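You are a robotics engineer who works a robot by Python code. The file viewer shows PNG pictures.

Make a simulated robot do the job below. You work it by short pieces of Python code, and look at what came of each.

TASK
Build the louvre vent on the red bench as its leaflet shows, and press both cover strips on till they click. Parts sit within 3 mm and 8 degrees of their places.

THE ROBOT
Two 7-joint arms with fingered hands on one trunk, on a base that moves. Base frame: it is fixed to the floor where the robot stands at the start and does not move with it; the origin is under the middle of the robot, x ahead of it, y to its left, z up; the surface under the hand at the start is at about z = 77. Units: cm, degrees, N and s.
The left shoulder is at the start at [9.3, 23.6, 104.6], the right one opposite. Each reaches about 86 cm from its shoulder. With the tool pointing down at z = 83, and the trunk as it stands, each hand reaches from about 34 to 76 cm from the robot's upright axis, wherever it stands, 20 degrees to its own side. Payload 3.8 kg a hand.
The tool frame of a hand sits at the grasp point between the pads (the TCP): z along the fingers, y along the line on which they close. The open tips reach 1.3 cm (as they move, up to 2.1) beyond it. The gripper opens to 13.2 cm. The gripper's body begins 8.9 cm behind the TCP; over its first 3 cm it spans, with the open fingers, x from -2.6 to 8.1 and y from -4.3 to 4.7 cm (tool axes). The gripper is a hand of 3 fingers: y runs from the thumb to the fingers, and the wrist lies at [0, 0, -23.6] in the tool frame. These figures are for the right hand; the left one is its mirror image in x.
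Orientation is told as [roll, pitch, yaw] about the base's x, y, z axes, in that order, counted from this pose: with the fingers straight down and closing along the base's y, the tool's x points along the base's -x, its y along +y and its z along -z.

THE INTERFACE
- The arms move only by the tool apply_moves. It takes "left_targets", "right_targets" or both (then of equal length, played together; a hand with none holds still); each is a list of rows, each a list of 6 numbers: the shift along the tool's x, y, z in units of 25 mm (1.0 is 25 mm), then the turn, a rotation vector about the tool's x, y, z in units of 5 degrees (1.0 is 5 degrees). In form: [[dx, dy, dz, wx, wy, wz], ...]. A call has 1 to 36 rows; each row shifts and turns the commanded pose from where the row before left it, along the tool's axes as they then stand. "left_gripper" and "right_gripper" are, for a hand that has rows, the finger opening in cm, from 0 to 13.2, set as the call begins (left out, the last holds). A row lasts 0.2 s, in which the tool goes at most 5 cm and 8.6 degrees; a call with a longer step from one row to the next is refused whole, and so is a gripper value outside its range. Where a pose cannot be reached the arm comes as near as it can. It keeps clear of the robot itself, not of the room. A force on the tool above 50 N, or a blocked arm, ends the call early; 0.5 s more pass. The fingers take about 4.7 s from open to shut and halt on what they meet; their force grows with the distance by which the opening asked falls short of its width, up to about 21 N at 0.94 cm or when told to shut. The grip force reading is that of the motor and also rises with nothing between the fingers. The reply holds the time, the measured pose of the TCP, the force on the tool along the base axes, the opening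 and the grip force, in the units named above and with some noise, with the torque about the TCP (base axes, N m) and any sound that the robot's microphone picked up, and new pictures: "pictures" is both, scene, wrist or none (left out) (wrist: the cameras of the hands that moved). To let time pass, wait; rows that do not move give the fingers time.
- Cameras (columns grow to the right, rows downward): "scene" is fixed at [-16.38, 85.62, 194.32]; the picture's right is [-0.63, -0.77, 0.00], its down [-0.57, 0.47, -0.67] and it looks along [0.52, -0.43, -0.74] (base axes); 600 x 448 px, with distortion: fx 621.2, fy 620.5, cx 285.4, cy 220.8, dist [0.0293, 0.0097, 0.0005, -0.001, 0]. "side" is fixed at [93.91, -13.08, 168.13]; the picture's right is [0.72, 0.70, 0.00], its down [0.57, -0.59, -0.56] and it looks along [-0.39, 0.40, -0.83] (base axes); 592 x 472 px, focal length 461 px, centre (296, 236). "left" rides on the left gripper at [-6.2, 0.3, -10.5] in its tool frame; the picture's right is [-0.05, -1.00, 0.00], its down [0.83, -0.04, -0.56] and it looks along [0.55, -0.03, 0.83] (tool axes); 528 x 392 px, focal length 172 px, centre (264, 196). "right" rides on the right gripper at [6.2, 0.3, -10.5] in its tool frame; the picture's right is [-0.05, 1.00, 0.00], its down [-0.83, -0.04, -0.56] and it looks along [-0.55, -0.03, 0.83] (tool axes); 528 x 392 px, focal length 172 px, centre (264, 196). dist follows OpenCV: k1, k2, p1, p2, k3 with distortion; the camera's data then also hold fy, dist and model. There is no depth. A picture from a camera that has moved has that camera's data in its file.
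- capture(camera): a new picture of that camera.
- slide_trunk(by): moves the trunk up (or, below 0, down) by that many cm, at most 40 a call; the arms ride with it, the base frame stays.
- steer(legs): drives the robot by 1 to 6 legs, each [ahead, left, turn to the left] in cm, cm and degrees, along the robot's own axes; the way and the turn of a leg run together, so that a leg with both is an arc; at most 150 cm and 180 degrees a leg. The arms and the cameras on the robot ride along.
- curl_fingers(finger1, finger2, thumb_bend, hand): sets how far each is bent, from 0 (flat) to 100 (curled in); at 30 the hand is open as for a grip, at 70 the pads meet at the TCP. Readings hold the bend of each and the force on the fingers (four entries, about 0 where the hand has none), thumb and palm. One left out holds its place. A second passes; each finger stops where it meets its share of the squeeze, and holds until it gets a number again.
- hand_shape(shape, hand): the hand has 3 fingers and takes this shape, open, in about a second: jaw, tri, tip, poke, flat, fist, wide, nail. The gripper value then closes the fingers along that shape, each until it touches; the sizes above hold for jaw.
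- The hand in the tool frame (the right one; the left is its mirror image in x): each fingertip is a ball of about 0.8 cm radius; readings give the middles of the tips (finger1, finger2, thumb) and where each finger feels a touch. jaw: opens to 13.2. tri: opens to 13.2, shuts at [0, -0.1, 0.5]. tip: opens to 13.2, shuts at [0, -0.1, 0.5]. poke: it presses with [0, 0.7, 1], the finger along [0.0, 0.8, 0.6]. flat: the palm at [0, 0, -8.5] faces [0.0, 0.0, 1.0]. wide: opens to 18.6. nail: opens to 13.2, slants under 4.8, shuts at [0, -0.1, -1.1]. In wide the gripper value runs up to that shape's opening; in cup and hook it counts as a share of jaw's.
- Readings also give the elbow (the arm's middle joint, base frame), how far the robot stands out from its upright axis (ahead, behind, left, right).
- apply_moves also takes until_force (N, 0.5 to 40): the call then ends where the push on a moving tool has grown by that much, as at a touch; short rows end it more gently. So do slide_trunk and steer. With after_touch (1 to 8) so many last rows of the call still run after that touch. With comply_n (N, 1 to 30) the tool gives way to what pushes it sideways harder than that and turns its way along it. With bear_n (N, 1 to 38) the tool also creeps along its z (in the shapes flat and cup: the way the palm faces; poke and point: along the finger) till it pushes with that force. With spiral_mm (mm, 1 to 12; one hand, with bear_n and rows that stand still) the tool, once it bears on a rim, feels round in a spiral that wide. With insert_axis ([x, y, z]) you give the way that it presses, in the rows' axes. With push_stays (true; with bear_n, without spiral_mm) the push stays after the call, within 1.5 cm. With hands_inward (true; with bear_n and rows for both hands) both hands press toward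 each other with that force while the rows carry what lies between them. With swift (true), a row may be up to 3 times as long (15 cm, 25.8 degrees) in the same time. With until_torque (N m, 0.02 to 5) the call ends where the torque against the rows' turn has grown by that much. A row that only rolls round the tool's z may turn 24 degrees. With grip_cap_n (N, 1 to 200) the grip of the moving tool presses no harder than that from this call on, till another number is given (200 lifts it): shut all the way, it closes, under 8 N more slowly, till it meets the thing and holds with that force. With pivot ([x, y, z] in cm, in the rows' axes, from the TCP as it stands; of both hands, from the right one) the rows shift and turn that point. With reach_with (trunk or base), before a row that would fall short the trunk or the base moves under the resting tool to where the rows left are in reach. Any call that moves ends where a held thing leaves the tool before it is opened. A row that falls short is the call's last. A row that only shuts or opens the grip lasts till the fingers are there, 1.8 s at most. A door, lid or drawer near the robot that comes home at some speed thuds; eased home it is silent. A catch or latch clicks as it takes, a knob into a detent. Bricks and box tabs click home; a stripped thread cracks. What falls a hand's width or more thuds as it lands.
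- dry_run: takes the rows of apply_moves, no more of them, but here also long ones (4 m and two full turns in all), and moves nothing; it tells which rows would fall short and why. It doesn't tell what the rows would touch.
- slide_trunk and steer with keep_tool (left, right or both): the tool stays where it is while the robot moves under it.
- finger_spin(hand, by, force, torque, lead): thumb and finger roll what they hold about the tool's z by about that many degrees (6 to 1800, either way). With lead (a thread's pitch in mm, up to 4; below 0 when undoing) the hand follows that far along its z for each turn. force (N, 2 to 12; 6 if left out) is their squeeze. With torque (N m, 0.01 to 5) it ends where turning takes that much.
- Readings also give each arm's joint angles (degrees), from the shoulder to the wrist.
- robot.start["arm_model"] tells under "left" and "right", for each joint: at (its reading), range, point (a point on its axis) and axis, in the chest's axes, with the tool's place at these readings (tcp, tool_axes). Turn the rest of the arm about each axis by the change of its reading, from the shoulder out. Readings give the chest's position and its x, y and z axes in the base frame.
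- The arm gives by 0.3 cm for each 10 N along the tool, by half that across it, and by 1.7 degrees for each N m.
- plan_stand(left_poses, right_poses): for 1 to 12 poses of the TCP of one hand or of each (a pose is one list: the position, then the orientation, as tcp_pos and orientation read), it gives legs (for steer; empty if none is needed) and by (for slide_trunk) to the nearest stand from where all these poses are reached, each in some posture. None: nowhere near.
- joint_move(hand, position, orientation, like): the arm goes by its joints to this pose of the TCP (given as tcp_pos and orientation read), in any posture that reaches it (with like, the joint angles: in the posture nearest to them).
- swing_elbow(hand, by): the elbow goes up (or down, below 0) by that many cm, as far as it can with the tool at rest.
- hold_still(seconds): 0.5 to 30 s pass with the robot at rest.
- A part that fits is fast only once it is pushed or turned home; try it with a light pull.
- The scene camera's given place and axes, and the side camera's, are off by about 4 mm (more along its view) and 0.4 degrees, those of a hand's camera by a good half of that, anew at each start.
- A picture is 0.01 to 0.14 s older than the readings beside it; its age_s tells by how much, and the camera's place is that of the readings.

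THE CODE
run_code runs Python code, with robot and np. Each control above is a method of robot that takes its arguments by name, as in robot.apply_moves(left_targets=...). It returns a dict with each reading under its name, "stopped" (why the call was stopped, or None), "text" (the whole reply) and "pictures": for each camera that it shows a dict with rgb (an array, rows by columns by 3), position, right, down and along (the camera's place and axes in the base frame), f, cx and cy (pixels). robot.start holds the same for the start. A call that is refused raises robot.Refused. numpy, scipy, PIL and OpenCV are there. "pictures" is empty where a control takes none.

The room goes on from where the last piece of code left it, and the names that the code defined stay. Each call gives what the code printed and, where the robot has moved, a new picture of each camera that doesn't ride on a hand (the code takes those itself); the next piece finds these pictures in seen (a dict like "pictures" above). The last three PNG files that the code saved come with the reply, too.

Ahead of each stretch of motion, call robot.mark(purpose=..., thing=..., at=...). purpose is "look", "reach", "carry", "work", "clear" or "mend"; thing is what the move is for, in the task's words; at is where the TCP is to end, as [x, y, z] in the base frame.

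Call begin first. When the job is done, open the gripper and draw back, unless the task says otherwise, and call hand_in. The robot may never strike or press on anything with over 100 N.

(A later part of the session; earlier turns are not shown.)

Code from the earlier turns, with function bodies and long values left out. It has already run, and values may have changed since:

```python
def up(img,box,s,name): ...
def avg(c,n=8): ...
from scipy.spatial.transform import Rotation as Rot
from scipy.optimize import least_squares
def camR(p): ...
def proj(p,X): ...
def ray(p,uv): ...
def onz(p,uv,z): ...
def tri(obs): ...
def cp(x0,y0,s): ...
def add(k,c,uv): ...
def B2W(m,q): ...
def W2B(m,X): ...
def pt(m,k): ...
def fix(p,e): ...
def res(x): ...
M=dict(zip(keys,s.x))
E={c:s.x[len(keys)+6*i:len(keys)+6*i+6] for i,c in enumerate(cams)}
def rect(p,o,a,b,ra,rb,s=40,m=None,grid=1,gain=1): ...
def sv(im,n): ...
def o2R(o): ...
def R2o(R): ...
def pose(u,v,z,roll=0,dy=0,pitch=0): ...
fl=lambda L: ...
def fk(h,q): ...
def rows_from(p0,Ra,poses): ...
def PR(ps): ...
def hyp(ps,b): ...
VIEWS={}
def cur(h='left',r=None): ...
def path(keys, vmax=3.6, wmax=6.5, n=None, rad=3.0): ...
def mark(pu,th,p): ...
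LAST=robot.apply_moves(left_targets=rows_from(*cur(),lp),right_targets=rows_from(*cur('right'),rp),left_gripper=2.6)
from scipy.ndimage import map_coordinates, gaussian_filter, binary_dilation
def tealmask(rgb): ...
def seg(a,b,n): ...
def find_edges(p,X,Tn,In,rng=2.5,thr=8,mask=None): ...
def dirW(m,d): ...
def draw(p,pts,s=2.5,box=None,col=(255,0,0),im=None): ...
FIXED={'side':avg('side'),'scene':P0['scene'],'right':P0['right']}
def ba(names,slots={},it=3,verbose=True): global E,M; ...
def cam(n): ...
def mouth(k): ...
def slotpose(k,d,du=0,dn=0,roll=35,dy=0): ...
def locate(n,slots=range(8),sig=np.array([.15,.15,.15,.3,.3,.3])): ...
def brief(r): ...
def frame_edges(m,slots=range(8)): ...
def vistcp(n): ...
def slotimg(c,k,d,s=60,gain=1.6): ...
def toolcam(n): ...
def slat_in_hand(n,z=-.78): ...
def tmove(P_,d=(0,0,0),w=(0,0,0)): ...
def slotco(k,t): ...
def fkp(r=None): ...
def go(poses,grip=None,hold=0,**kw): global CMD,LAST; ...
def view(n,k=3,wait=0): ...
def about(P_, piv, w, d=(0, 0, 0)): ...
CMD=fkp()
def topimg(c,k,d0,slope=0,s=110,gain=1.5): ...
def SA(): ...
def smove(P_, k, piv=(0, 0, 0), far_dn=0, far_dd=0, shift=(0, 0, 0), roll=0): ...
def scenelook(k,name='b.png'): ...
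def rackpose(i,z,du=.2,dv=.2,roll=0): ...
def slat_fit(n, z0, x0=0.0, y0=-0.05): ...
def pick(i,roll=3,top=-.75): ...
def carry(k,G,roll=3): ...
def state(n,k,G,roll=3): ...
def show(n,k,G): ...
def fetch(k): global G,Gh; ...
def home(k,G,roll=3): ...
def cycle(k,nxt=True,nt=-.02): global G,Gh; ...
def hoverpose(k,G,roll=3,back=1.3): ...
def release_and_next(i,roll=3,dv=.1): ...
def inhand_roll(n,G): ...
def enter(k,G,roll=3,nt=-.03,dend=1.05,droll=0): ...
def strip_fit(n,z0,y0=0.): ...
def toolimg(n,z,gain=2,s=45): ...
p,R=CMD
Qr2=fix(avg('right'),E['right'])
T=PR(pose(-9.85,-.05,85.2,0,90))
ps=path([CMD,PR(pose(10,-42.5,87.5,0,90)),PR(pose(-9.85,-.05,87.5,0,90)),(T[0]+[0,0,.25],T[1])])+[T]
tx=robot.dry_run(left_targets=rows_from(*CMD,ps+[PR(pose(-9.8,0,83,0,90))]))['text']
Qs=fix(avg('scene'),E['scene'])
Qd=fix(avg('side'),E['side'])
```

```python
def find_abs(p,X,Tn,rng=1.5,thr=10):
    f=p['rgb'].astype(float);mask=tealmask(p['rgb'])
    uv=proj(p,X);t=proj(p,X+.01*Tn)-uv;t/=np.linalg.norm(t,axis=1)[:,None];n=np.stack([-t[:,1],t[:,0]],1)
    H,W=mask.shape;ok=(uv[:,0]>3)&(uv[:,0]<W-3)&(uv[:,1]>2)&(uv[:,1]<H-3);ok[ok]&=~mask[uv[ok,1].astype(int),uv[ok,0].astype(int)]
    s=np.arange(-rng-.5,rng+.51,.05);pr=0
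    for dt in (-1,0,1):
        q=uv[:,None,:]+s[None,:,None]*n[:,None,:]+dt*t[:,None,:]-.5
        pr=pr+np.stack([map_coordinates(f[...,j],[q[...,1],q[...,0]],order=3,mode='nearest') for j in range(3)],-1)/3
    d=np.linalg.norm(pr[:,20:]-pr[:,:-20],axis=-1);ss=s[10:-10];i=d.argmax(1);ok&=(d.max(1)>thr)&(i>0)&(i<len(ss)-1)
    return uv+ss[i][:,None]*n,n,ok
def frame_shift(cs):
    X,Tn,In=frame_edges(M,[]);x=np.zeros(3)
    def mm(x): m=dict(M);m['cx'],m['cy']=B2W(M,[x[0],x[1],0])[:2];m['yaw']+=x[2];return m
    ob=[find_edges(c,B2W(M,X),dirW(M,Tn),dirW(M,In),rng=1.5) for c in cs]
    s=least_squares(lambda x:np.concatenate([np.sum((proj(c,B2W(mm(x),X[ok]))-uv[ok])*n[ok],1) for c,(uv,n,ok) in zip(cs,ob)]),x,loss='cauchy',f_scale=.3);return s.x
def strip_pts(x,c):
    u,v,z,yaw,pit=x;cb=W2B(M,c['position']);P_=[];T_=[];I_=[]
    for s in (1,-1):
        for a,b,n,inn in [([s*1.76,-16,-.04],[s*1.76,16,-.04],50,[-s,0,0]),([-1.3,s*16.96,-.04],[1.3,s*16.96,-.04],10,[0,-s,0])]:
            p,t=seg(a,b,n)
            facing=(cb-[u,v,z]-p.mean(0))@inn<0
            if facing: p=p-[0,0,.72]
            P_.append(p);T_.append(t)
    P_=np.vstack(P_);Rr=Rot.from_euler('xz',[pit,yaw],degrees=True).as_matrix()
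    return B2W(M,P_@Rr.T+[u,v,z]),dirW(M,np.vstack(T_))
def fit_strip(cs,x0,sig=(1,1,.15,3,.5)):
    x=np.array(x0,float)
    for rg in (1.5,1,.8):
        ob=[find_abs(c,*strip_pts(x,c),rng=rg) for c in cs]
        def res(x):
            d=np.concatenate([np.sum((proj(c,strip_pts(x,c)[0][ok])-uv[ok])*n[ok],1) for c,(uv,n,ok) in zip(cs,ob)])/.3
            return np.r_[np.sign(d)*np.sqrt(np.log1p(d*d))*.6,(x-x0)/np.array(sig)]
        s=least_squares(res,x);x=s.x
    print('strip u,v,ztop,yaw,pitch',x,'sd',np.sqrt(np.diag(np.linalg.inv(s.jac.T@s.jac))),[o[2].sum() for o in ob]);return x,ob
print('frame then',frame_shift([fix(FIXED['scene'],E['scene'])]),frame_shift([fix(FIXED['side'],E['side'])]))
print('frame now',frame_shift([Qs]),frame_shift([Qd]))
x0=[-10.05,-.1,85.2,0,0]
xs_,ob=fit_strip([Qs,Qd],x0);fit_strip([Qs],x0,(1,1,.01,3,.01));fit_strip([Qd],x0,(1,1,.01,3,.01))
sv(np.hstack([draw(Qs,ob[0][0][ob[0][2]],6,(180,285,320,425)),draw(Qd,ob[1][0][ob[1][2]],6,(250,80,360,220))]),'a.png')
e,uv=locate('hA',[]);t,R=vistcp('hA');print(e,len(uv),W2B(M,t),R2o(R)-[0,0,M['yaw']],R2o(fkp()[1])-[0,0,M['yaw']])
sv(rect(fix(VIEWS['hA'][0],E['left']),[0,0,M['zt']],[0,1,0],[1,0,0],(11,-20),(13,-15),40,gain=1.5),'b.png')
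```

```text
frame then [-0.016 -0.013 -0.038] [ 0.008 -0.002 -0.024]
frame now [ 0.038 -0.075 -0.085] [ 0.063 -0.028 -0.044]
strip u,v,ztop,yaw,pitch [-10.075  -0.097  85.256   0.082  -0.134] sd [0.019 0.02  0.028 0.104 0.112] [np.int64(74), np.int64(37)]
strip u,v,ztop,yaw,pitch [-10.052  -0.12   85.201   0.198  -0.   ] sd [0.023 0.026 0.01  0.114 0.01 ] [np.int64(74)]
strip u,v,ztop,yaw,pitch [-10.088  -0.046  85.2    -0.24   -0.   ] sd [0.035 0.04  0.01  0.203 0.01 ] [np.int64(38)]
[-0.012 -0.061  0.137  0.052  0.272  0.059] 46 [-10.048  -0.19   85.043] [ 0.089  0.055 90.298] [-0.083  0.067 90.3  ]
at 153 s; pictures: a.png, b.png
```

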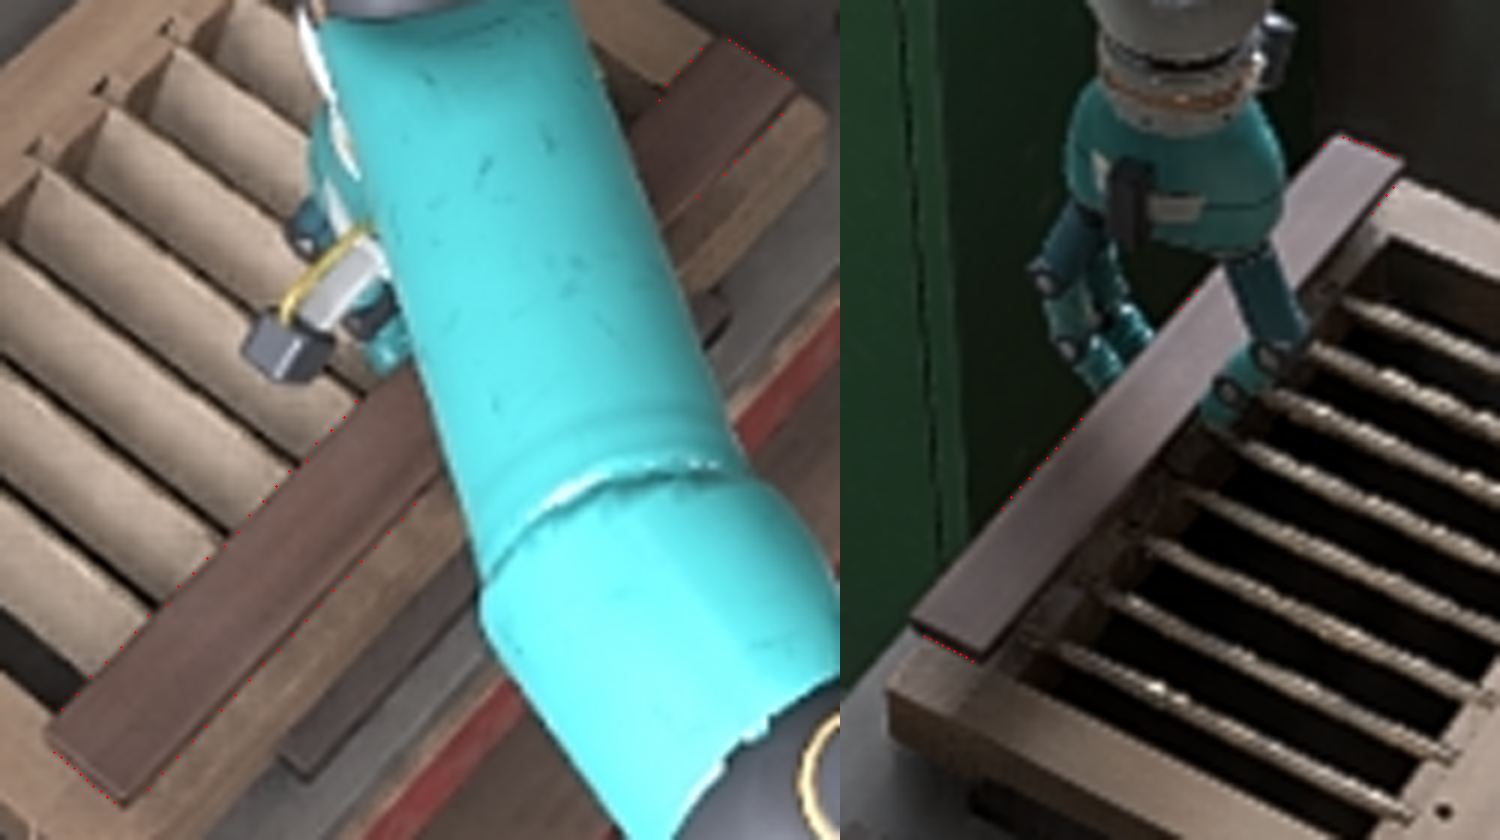

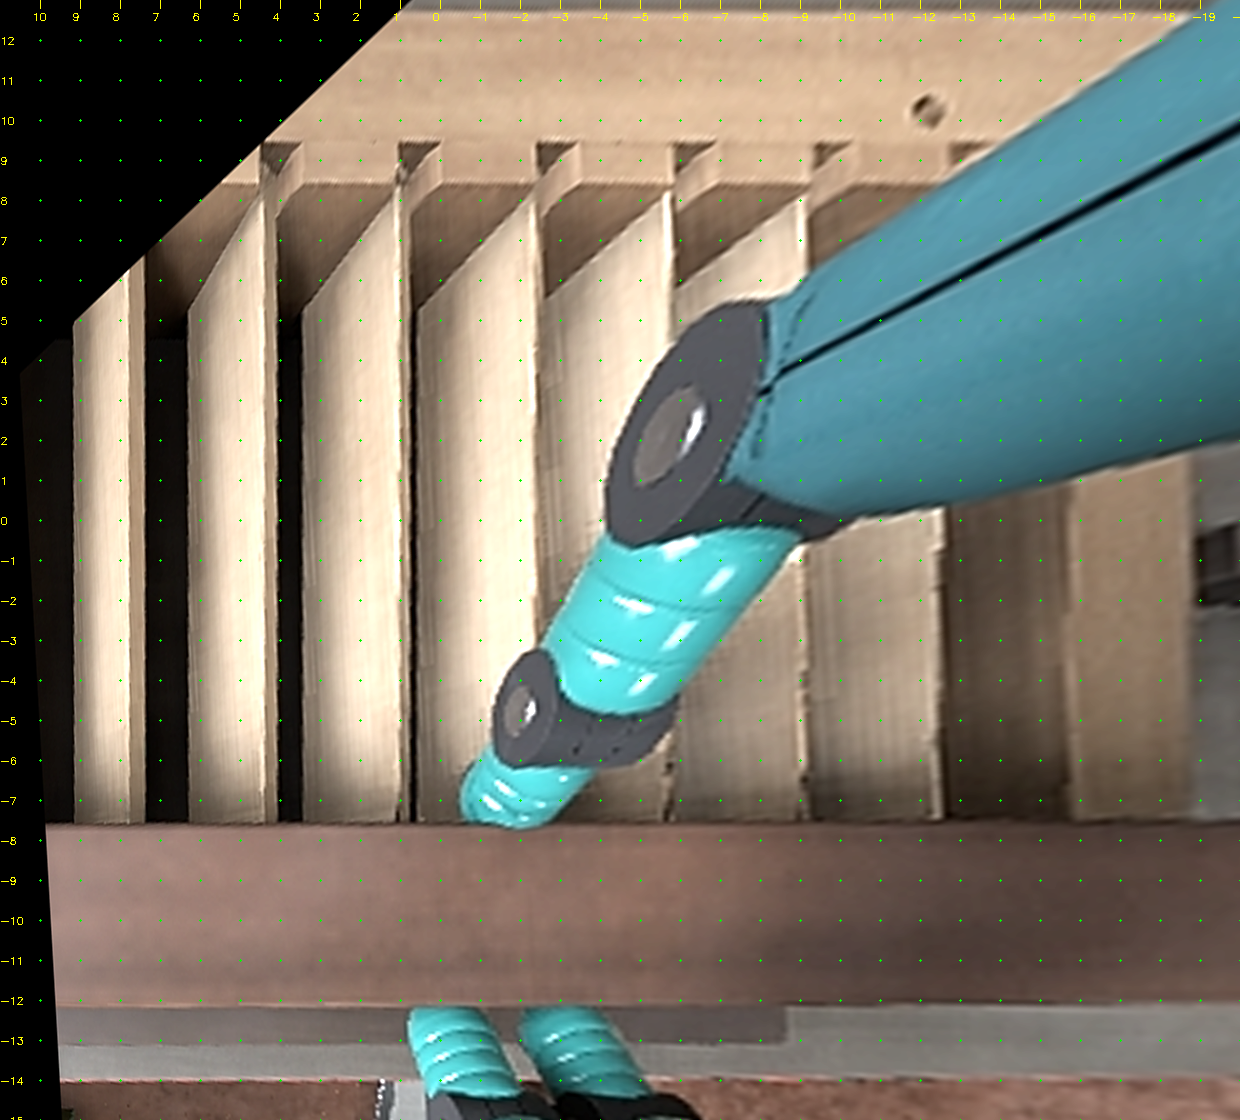

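```python
def bmove(P_,d=(0,0,0),yaw=0,pit=0,piv=None):
    Rr=Rot.from_rotvec(np.radians(yaw*np.array([0,0,1.])+pit*dirW(M,[1,0,0]))).as_matrix();pv=P_[0] if piv is None else B2W(M,piv)
    return pv+Rr@(P_[0]-pv)+dirW(M,d),Rr@P_[1]
C0=CMD
ps=[bmove(C0,(.3,.09,-z),-.1,.1) for z in (.1,.3,.55,.8,1.0,1.2,1.4,1.55,1.7)]
mark('carry','first cover strip',ps[-1][0])
go(ps,until_force=3.5)
def lookstrip(u,z0,n):
    global Qs,Qd
    Qs=fix(avg('scene'),E['scene']);Qd=fix(avg('side'),E['side']);view(n)
    x,ob=fit_strip([Qs,Qd],[u,-.04,z0,0,0],(1,1,.3,3,1.5))
    r=(u+4.5,u-4.5)
    sv(np.vstack([rect(c,[0,0,x[2]],[0,1,0],[1,0,0],(20,-20),r,35,gain=1.6) for c in (Qs,Qd)]),'b.png');return x
x=lookstrip(-9.77,fkp()[0][2]+.05,'dA')
sv(np.vstack([toolimg('hA',0),toolimg('dA',0)]),'c.png')
```

```text
t 154.9 B [-9.681 -0.005 83.68 ] o [-0.1   -0.1   90.384] Ftool [-0.9  0.4  0. ]  Ttool [-0.04  0.    0.01] w 3.18 gf 11.6 ff [7.2, 5.8, 0.0, 0.0, 11.7, 0.1] touch [[-1.23, 1.96, 0.64], [1.21, 1.89, 0.46], [0.01, -1.73, 0.41]] stop stopped in row 9 (left hand): the force on the tool changed by as much as was asked; the commanded pose now lies on the row's line, as far along as the tool got
    fk [-9.74 -0.07 83.68] fk-cmd [0. 0. 0. 0. 0. 0.]
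strip u,v,ztop,yaw,pitch [-9.94   0.07  84.123 -0.078 -0.036] sd [0.015 0.024 0.029 0.079 0.125] [np.int64(74), np.int64(52)]
at 155 s; pictures: scene, side, b.png, c.png
```

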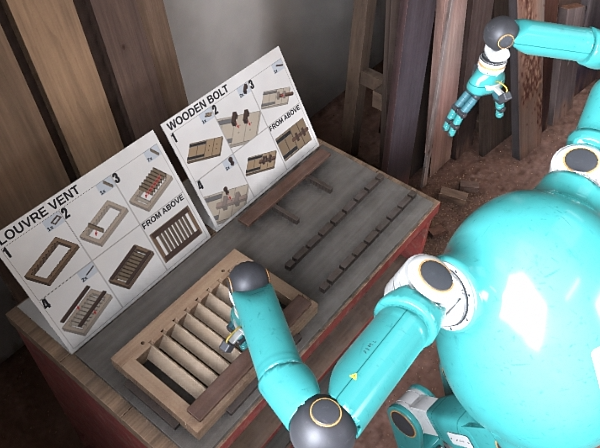

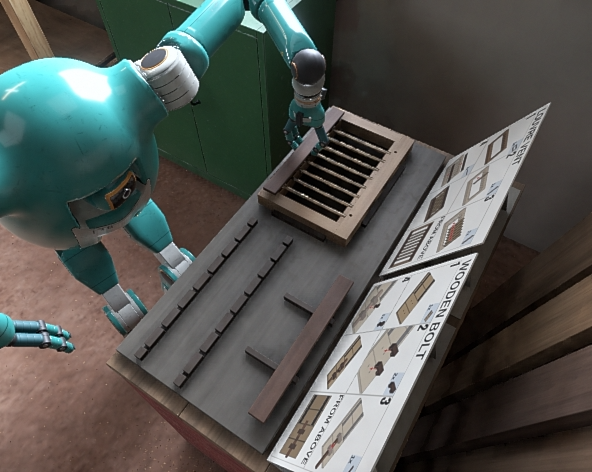

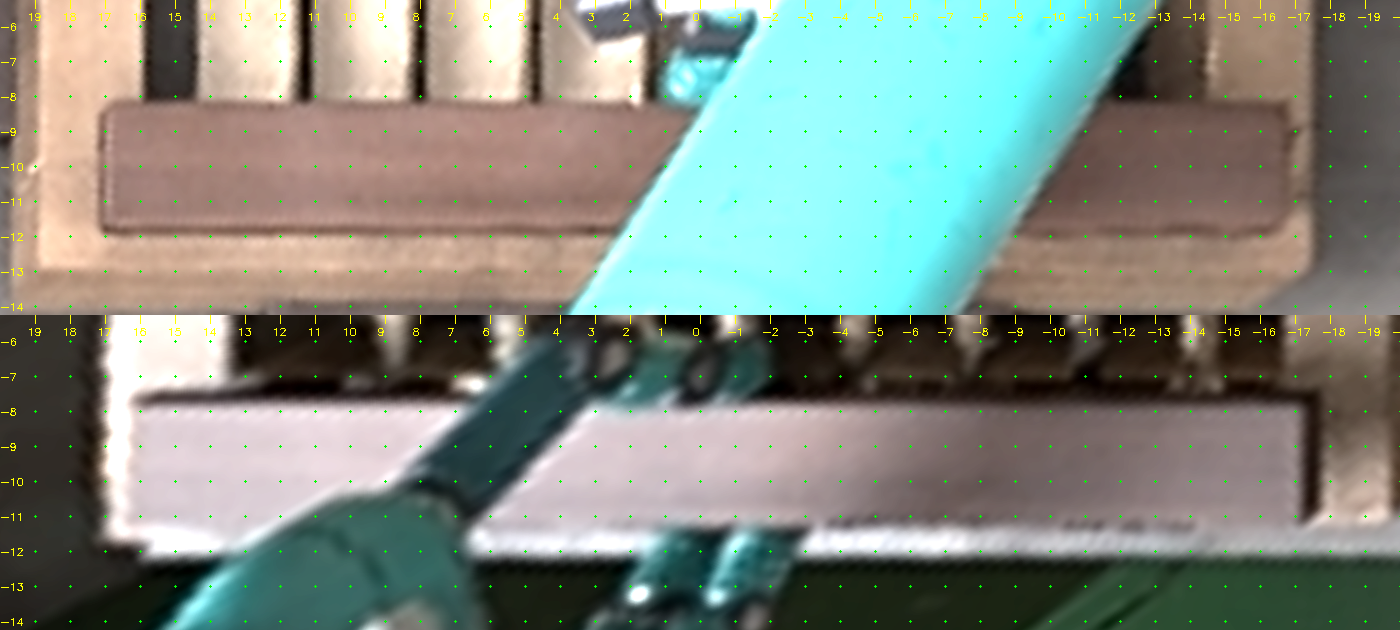

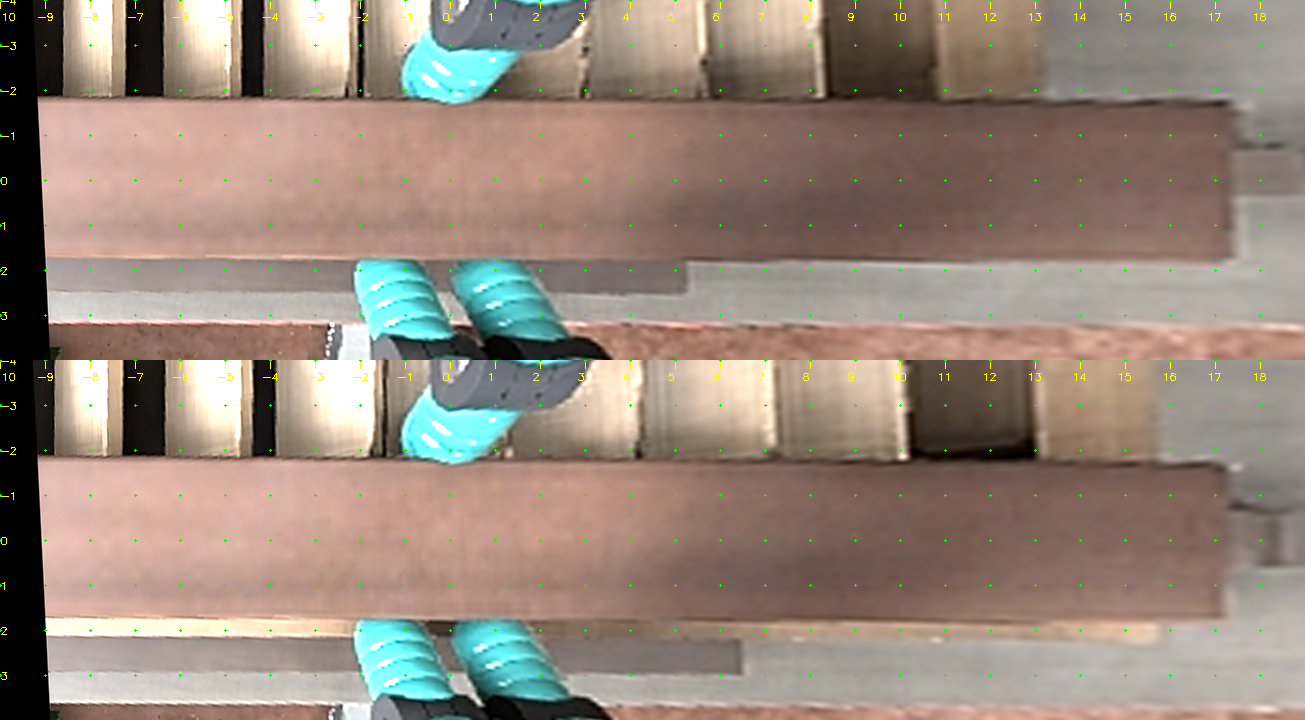

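```python
C0=CMD
mark('clear','first cover strip',C0[0]+[0,0,2.2])
go([bmove(C0,(0,0,.06))],grip=4.4)
view('oA')
sv(np.vstack([toolimg('dA',0),toolimg('oA',0),toolimg('oA',.3)]),'c.png');strip_fit('oA',0)
Qs=fix(avg('scene'),E['scene']);Qd=fix(avg('side'),E['side'])
sv(np.vstack([rect(c,[0,0,83.4],[0,1,0],[1,0,0],(20,-20),(-5,-14),35,gain=1.6) for c in (Qs,Qd)]),'b.png')
```

```text
t 156.2 B [-9.677 -0.088 83.83 ] o [-0.1    0.    90.384] Ftool [-0.6  0.6  0.1]  Ttool [0. 0. 0.] w 4.37 gf 0.0 ff [0.1, 0.1, 0.1, 0.0, 0.0, 0.0] touch None stop None
    fk [-9.68 -0.07 83.8 ] fk-cmd [ 0.06 -0.01  0.06  0.16  0.06 -0.05]
oA x,y,width [[-7.15, 0.185, 3.81], [-4.25, -0.005, 3.37], [6.5, 0.015, 3.47], [10.5, 0.005, 3.43], [14.0, 0.01, 3.4]]
at 156 s; pictures: scene, side, c.png, b.png
```

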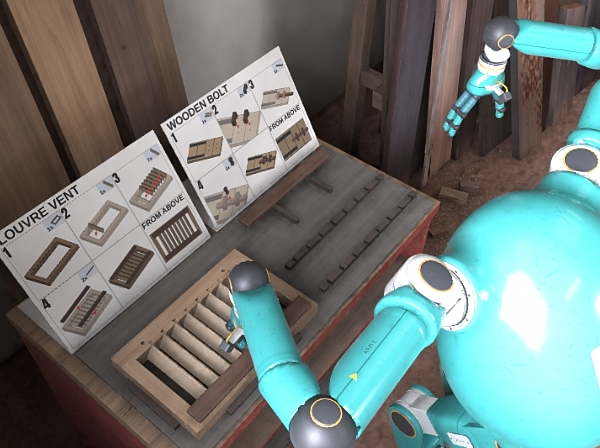

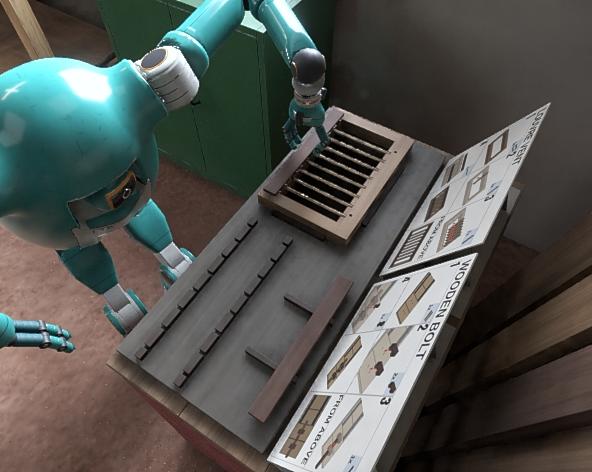

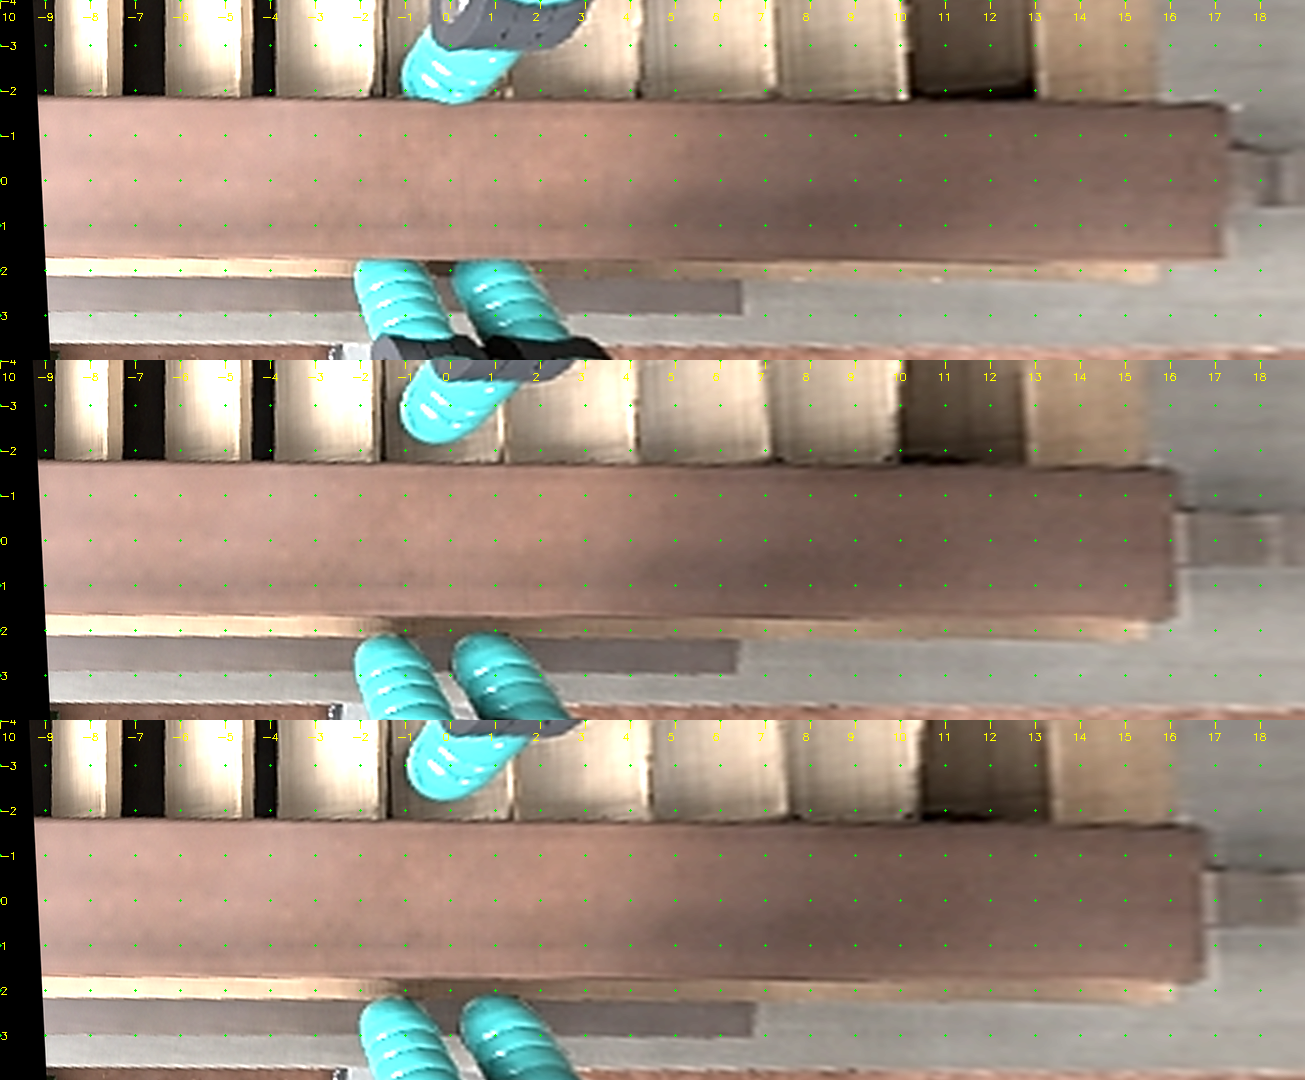

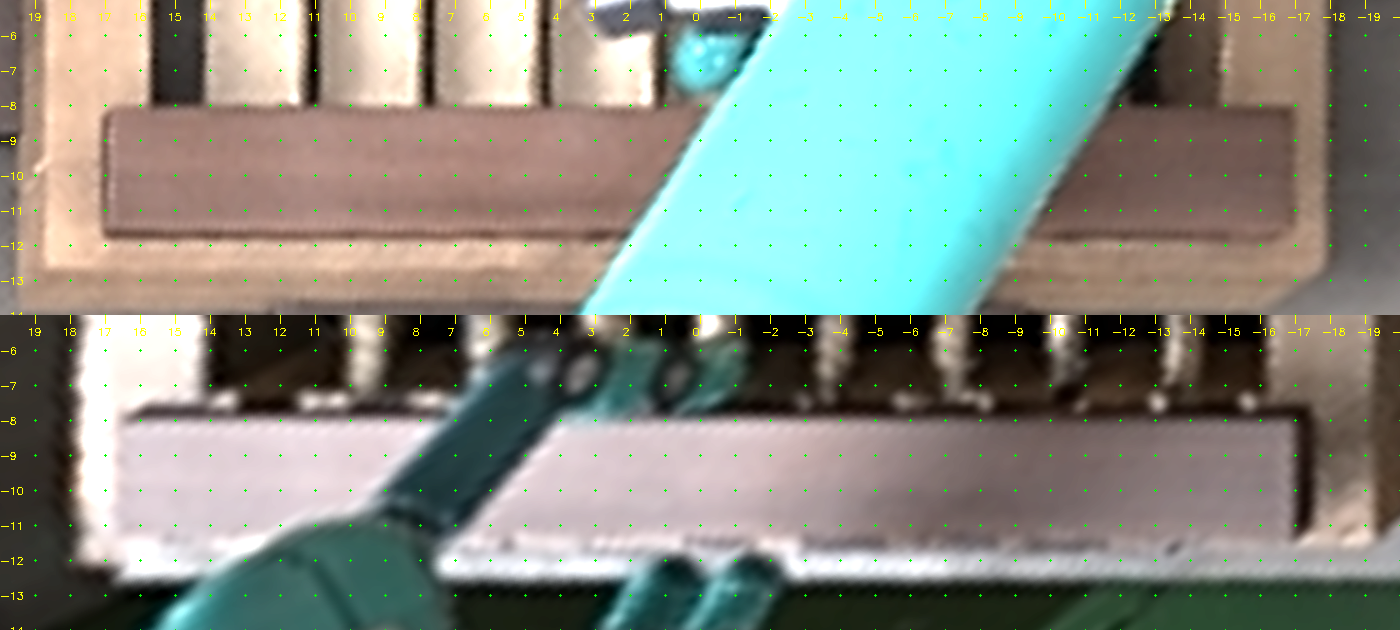

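```python
def press(u,v,name,F=25):
    T=PR(pose(u,v,85.2,0,90))
    ps=path([CMD,PR(pose(u,v,86,0,90)),T],n=8,rad=1.5) if CMD[0][2]>85.5 else path([CMD,(CMD[0]*[1,1,0]+[0,0,86],CMD[1]),PR(pose(u,v,86,0,90)),T],rad=1.5)
    dn=[bmove(T,(0,0,-z)) for z in np.arange(.25,2.3,.17)]
    tx=robot.dry_run(left_targets=rows_from(*CMD,ps+dn))['text'];assert tx.startswith('every'),tx
    mark('reach',name,T[0]);go(ps,grip=.7 if LAST['left_grip_width']>2 else None)
    mark('work',name,T[0]-[0,0,.9]);go(dn,until_force=F);print([l for l in LAST['text'].split('\n') if 'sound' in l or 'click' in l],LAST['left_fingertips'])
C0=CMD
mark('clear','first cover strip',C0[0]+[0,0,2.2])
go([bmove(C0,(0,v,z)) for v,z in [(0,.6),(.1,1.5),(.6,2.2)]])
press(-9.7,11.9,'first cover strip')
view('pA1');sv(draw(VIEWS['pA1'][0],[],2),'a.png')
```

```text
t 157.2 B [-9.679  0.607 85.88 ] o [-0.2    0.    90.384] Ftool [-0.3 -0.5 -0.1]  Ttool [ 0.03  0.02 -0.04] w 4.37 gf 0.1 ff [0.0, 0.1, 0.0, 0.1, 0.0, 0.1] touch None stop None
    fk [-9.69  0.58 85.95] fk-cmd [0.05 0.05 0.01 0.13 0.05 0.1 ]
t 159.1 B [-9.536 11.926 85.31 ] o [-0.1   -0.3   89.784] Ftool [-0.4 -0.2 -0.7]  Ttool [ 0.01 -0.02  0.02] w 0.53 gf 0.0 ff [0.0, 0.1, 0.0, 0.0, 0.0, 0.0] touch None stop None
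    fk [-9.49 11.92 85.24] fk-cmd [ 0.21  0.02  0.04  0.09 -0.32  0.24]
t 161.8 B [-9.678 11.832 84.62 ] o [ 0.    -0.2   89.784] Ftool [ 0.6  1.4 -3. ]  Ttool [-0.09  0.07  0.03] w 0.58 gf 5.0 ff [0.0, 2.9, 0.0, 0.1, 0.0, 0.0] touch [None, [1.32, 0.74, 1.28], None] stop stopped in row 11 (left hand): the force on the tool changed by as much as was asked; the commanded pose now lies on the row's line, as far along as the tool got
    heard snap
    fk [-9.59 11.9  84.56] fk-cmd [0. 0. 0. 0. 0. 0.]
[] [[-1.13, 0.8, 0.41], [1.16, 0.9, 0.32], [0.06, -0.85, 0.18]]
at 162 s; pictures: scene, side, a.png
```

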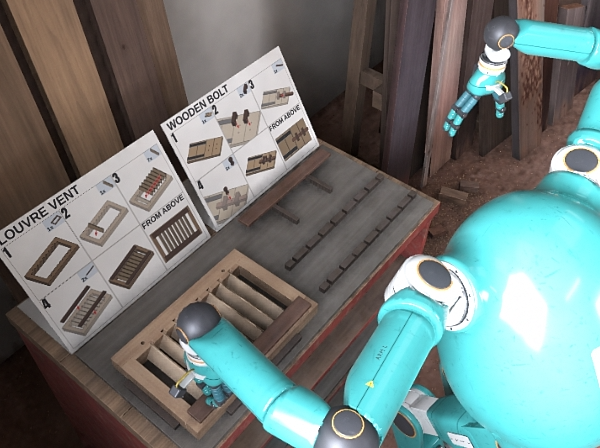

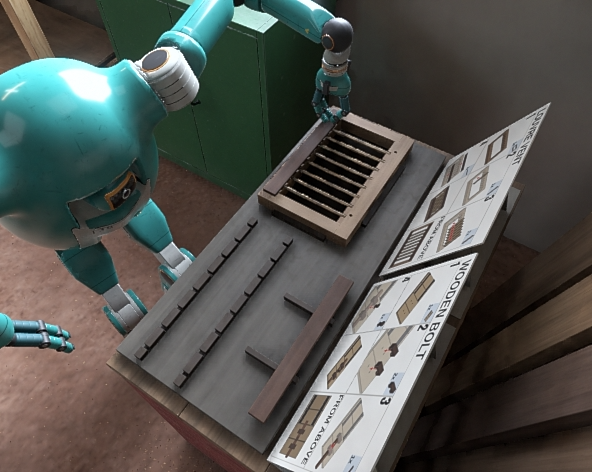

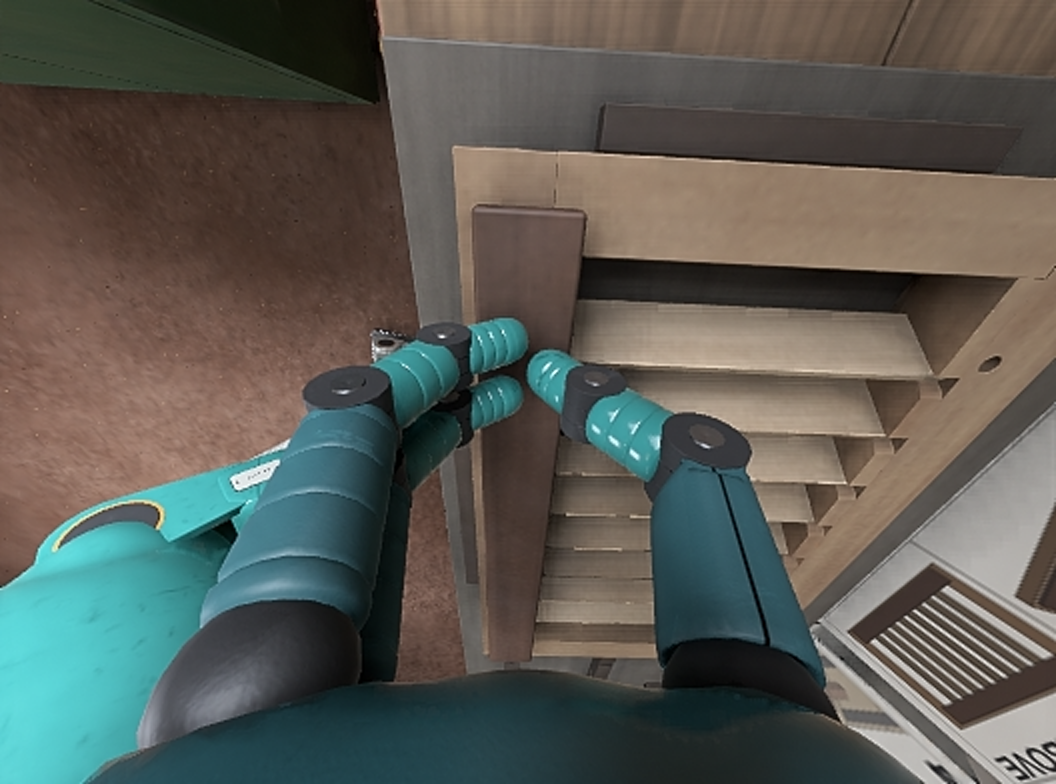

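```python
press(-9.72,-12.05,'first cover strip')
view('pA2');sv(draw(VIEWS['pA2'][0],[],2),'a.png')
Qs=fix(avg('scene'),E['scene']);Qd=fix(avg('side'),E['side'])
sv(np.vstack([rect(c,[0,0,83.03],[0,1,0],[1,0,0],(20,-20),(-5,-14),35,gain=1.6) for c in (Qs,Qd)]),'b.png')
```

```text
t 164.4 B [ -9.873 -12.019  84.92 ] o [ 0.     0.1   89.884] Ftool [0.2 0.  0.5]  Ttool [-0.    0.01 -0.02] w 0.62 gf 0.2 ff [0.0, 0.1, 0.0, 0.0, 0.1, 0.0] touch None stop None
    fk [ -9.69 -12.12  84.94] fk-cmd [ 0.03 -0.07 -0.26  0.03  0.06  0.11]
t 166.8 B [ -9.642 -12.035  84.65 ] o [-0.2   -0.2   89.784] Ftool [ 0.3 -0.5 -4.5]  Ttool [ 0.04 -0.01 -0.02] w 0.63 gf 0.0 ff [0.9, 0.2, 0.0, 0.0, 3.5, 0.0] touch [[-1.14, 0.97, 1.51], None, [-0.02, -1.49, 1.49]] stop stopped in row 9 (left hand): the force on the tool changed by as much as was asked; the commanded pose now lies on the row's line, as far along as the tool got
    fk [ -9.53 -12.06  84.67] fk-cmd [0. 0. 0. 0. 0. 0.]
[] [[-1.17, 1.16, 0.65], [1.23, 1.18, 0.51], [0.03, -1.28, 0.35]]
at 167 s; pictures: scene, side, a.png, b.png
```

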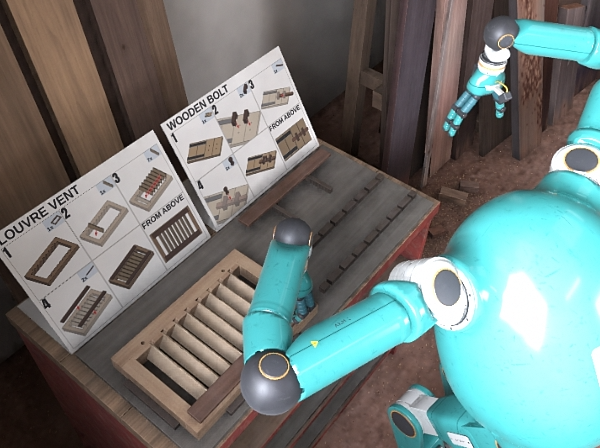

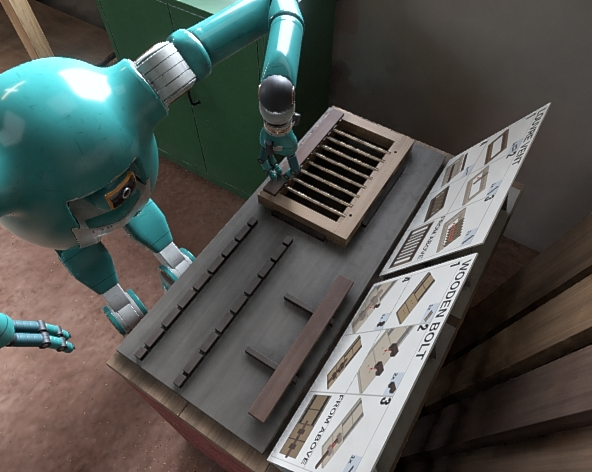

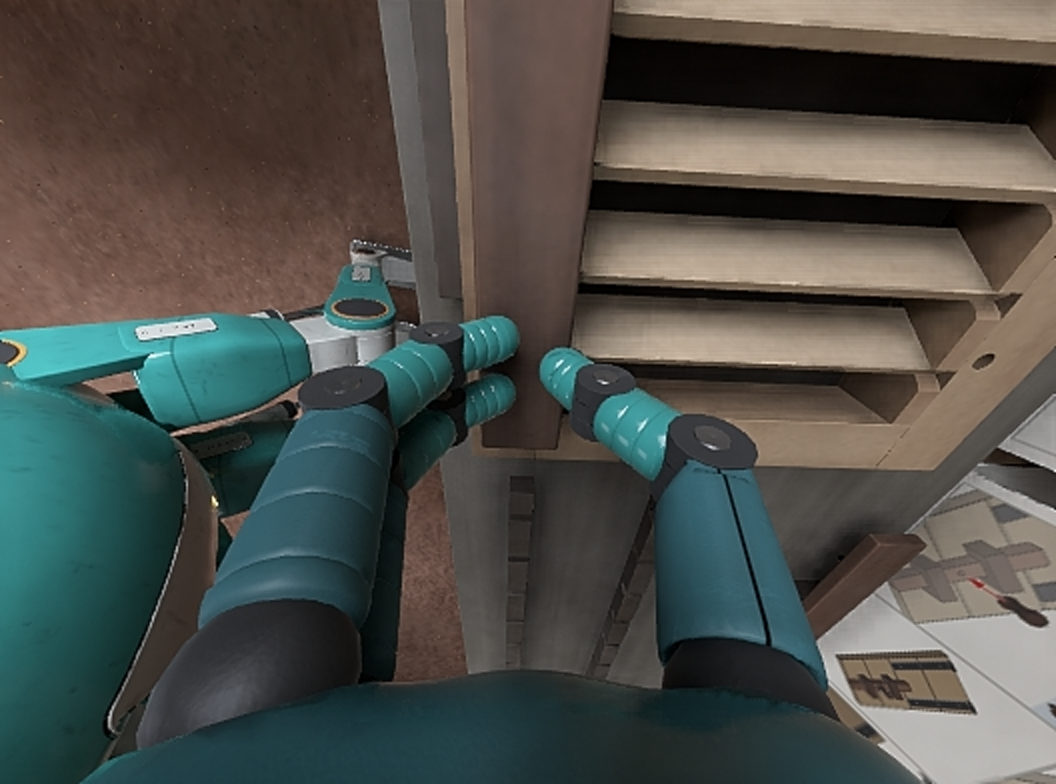

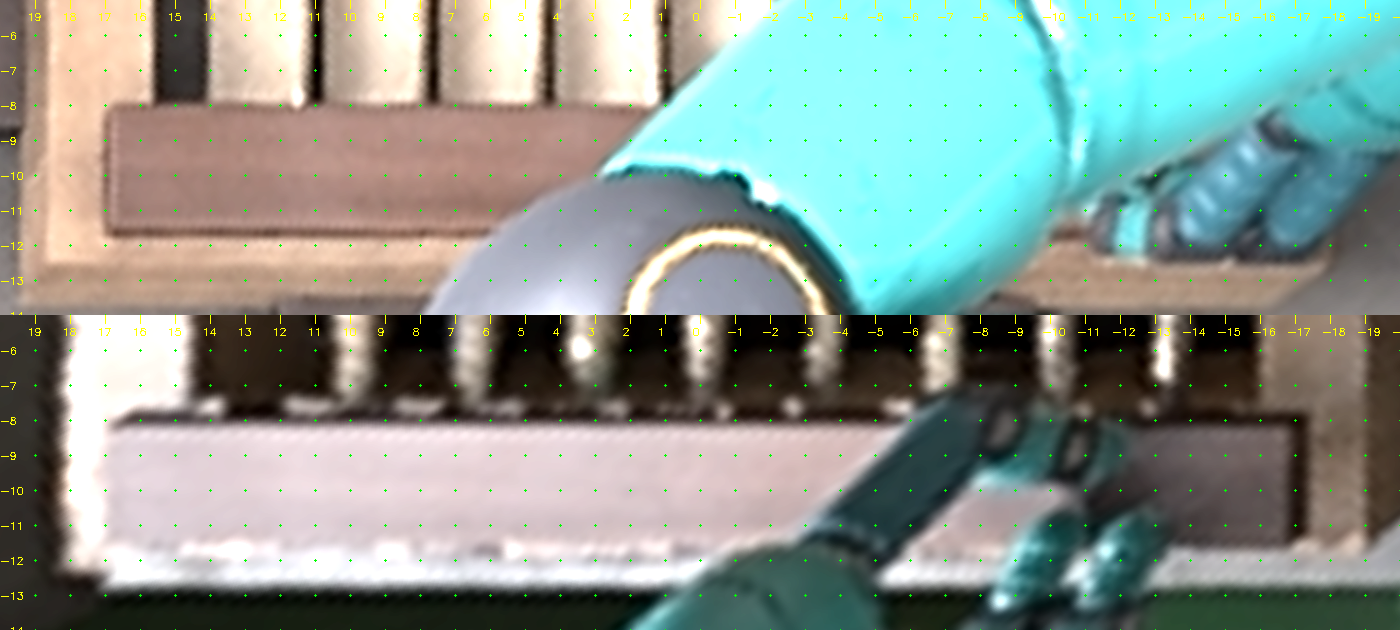

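```python
Qd_before=Qd
C0=CMD
mark('work','first cover strip',C0[0]-[0,0,.3])
go([bmove(C0,(-.1,0,-z)) for z in np.arange(.3,2.0,.13)],until_force=31)
view('pA3')
Qd=fix(avg('side'),E['side'])
sv(np.vstack([rect(c,[0,0,83.03],[0,1,0],[1,0,0],(20,-20),(-5,-14),35,gain=1.6) for c in (Qd_before,Qd)]),'b.png')
sv(np.vstack([toolimg(n,1.3) for n in ('pA1','pA2','pA3')]),'c.png')
```

```text
t 169.1 B [ -9.642 -12.086  84.66 ] o [-0.2   -0.2   89.784] Ftool [-0.9 -1.9 -5.8]  Ttool [ 0.05 -0.03  0.01] w 0.41 gf 0.1 ff [2.3, 1.8, 0.0, 0.0, 1.7, 0.1] touch [[-1.08, 0.94, 1.47], [1.22, 0.84, 1.57], [0.03, -1.4, 1.48]] stop stopped in row 9 (left hand): the force on the tool changed by as much as was asked; the commanded pose now lies on the row's line, as far along as the tool got
    fk [ -9.61 -12.15  84.64] fk-cmd [0. 0. 0. 0. 0. 0.]
at 169 s; pictures: scene, side, b.png, c.png
```

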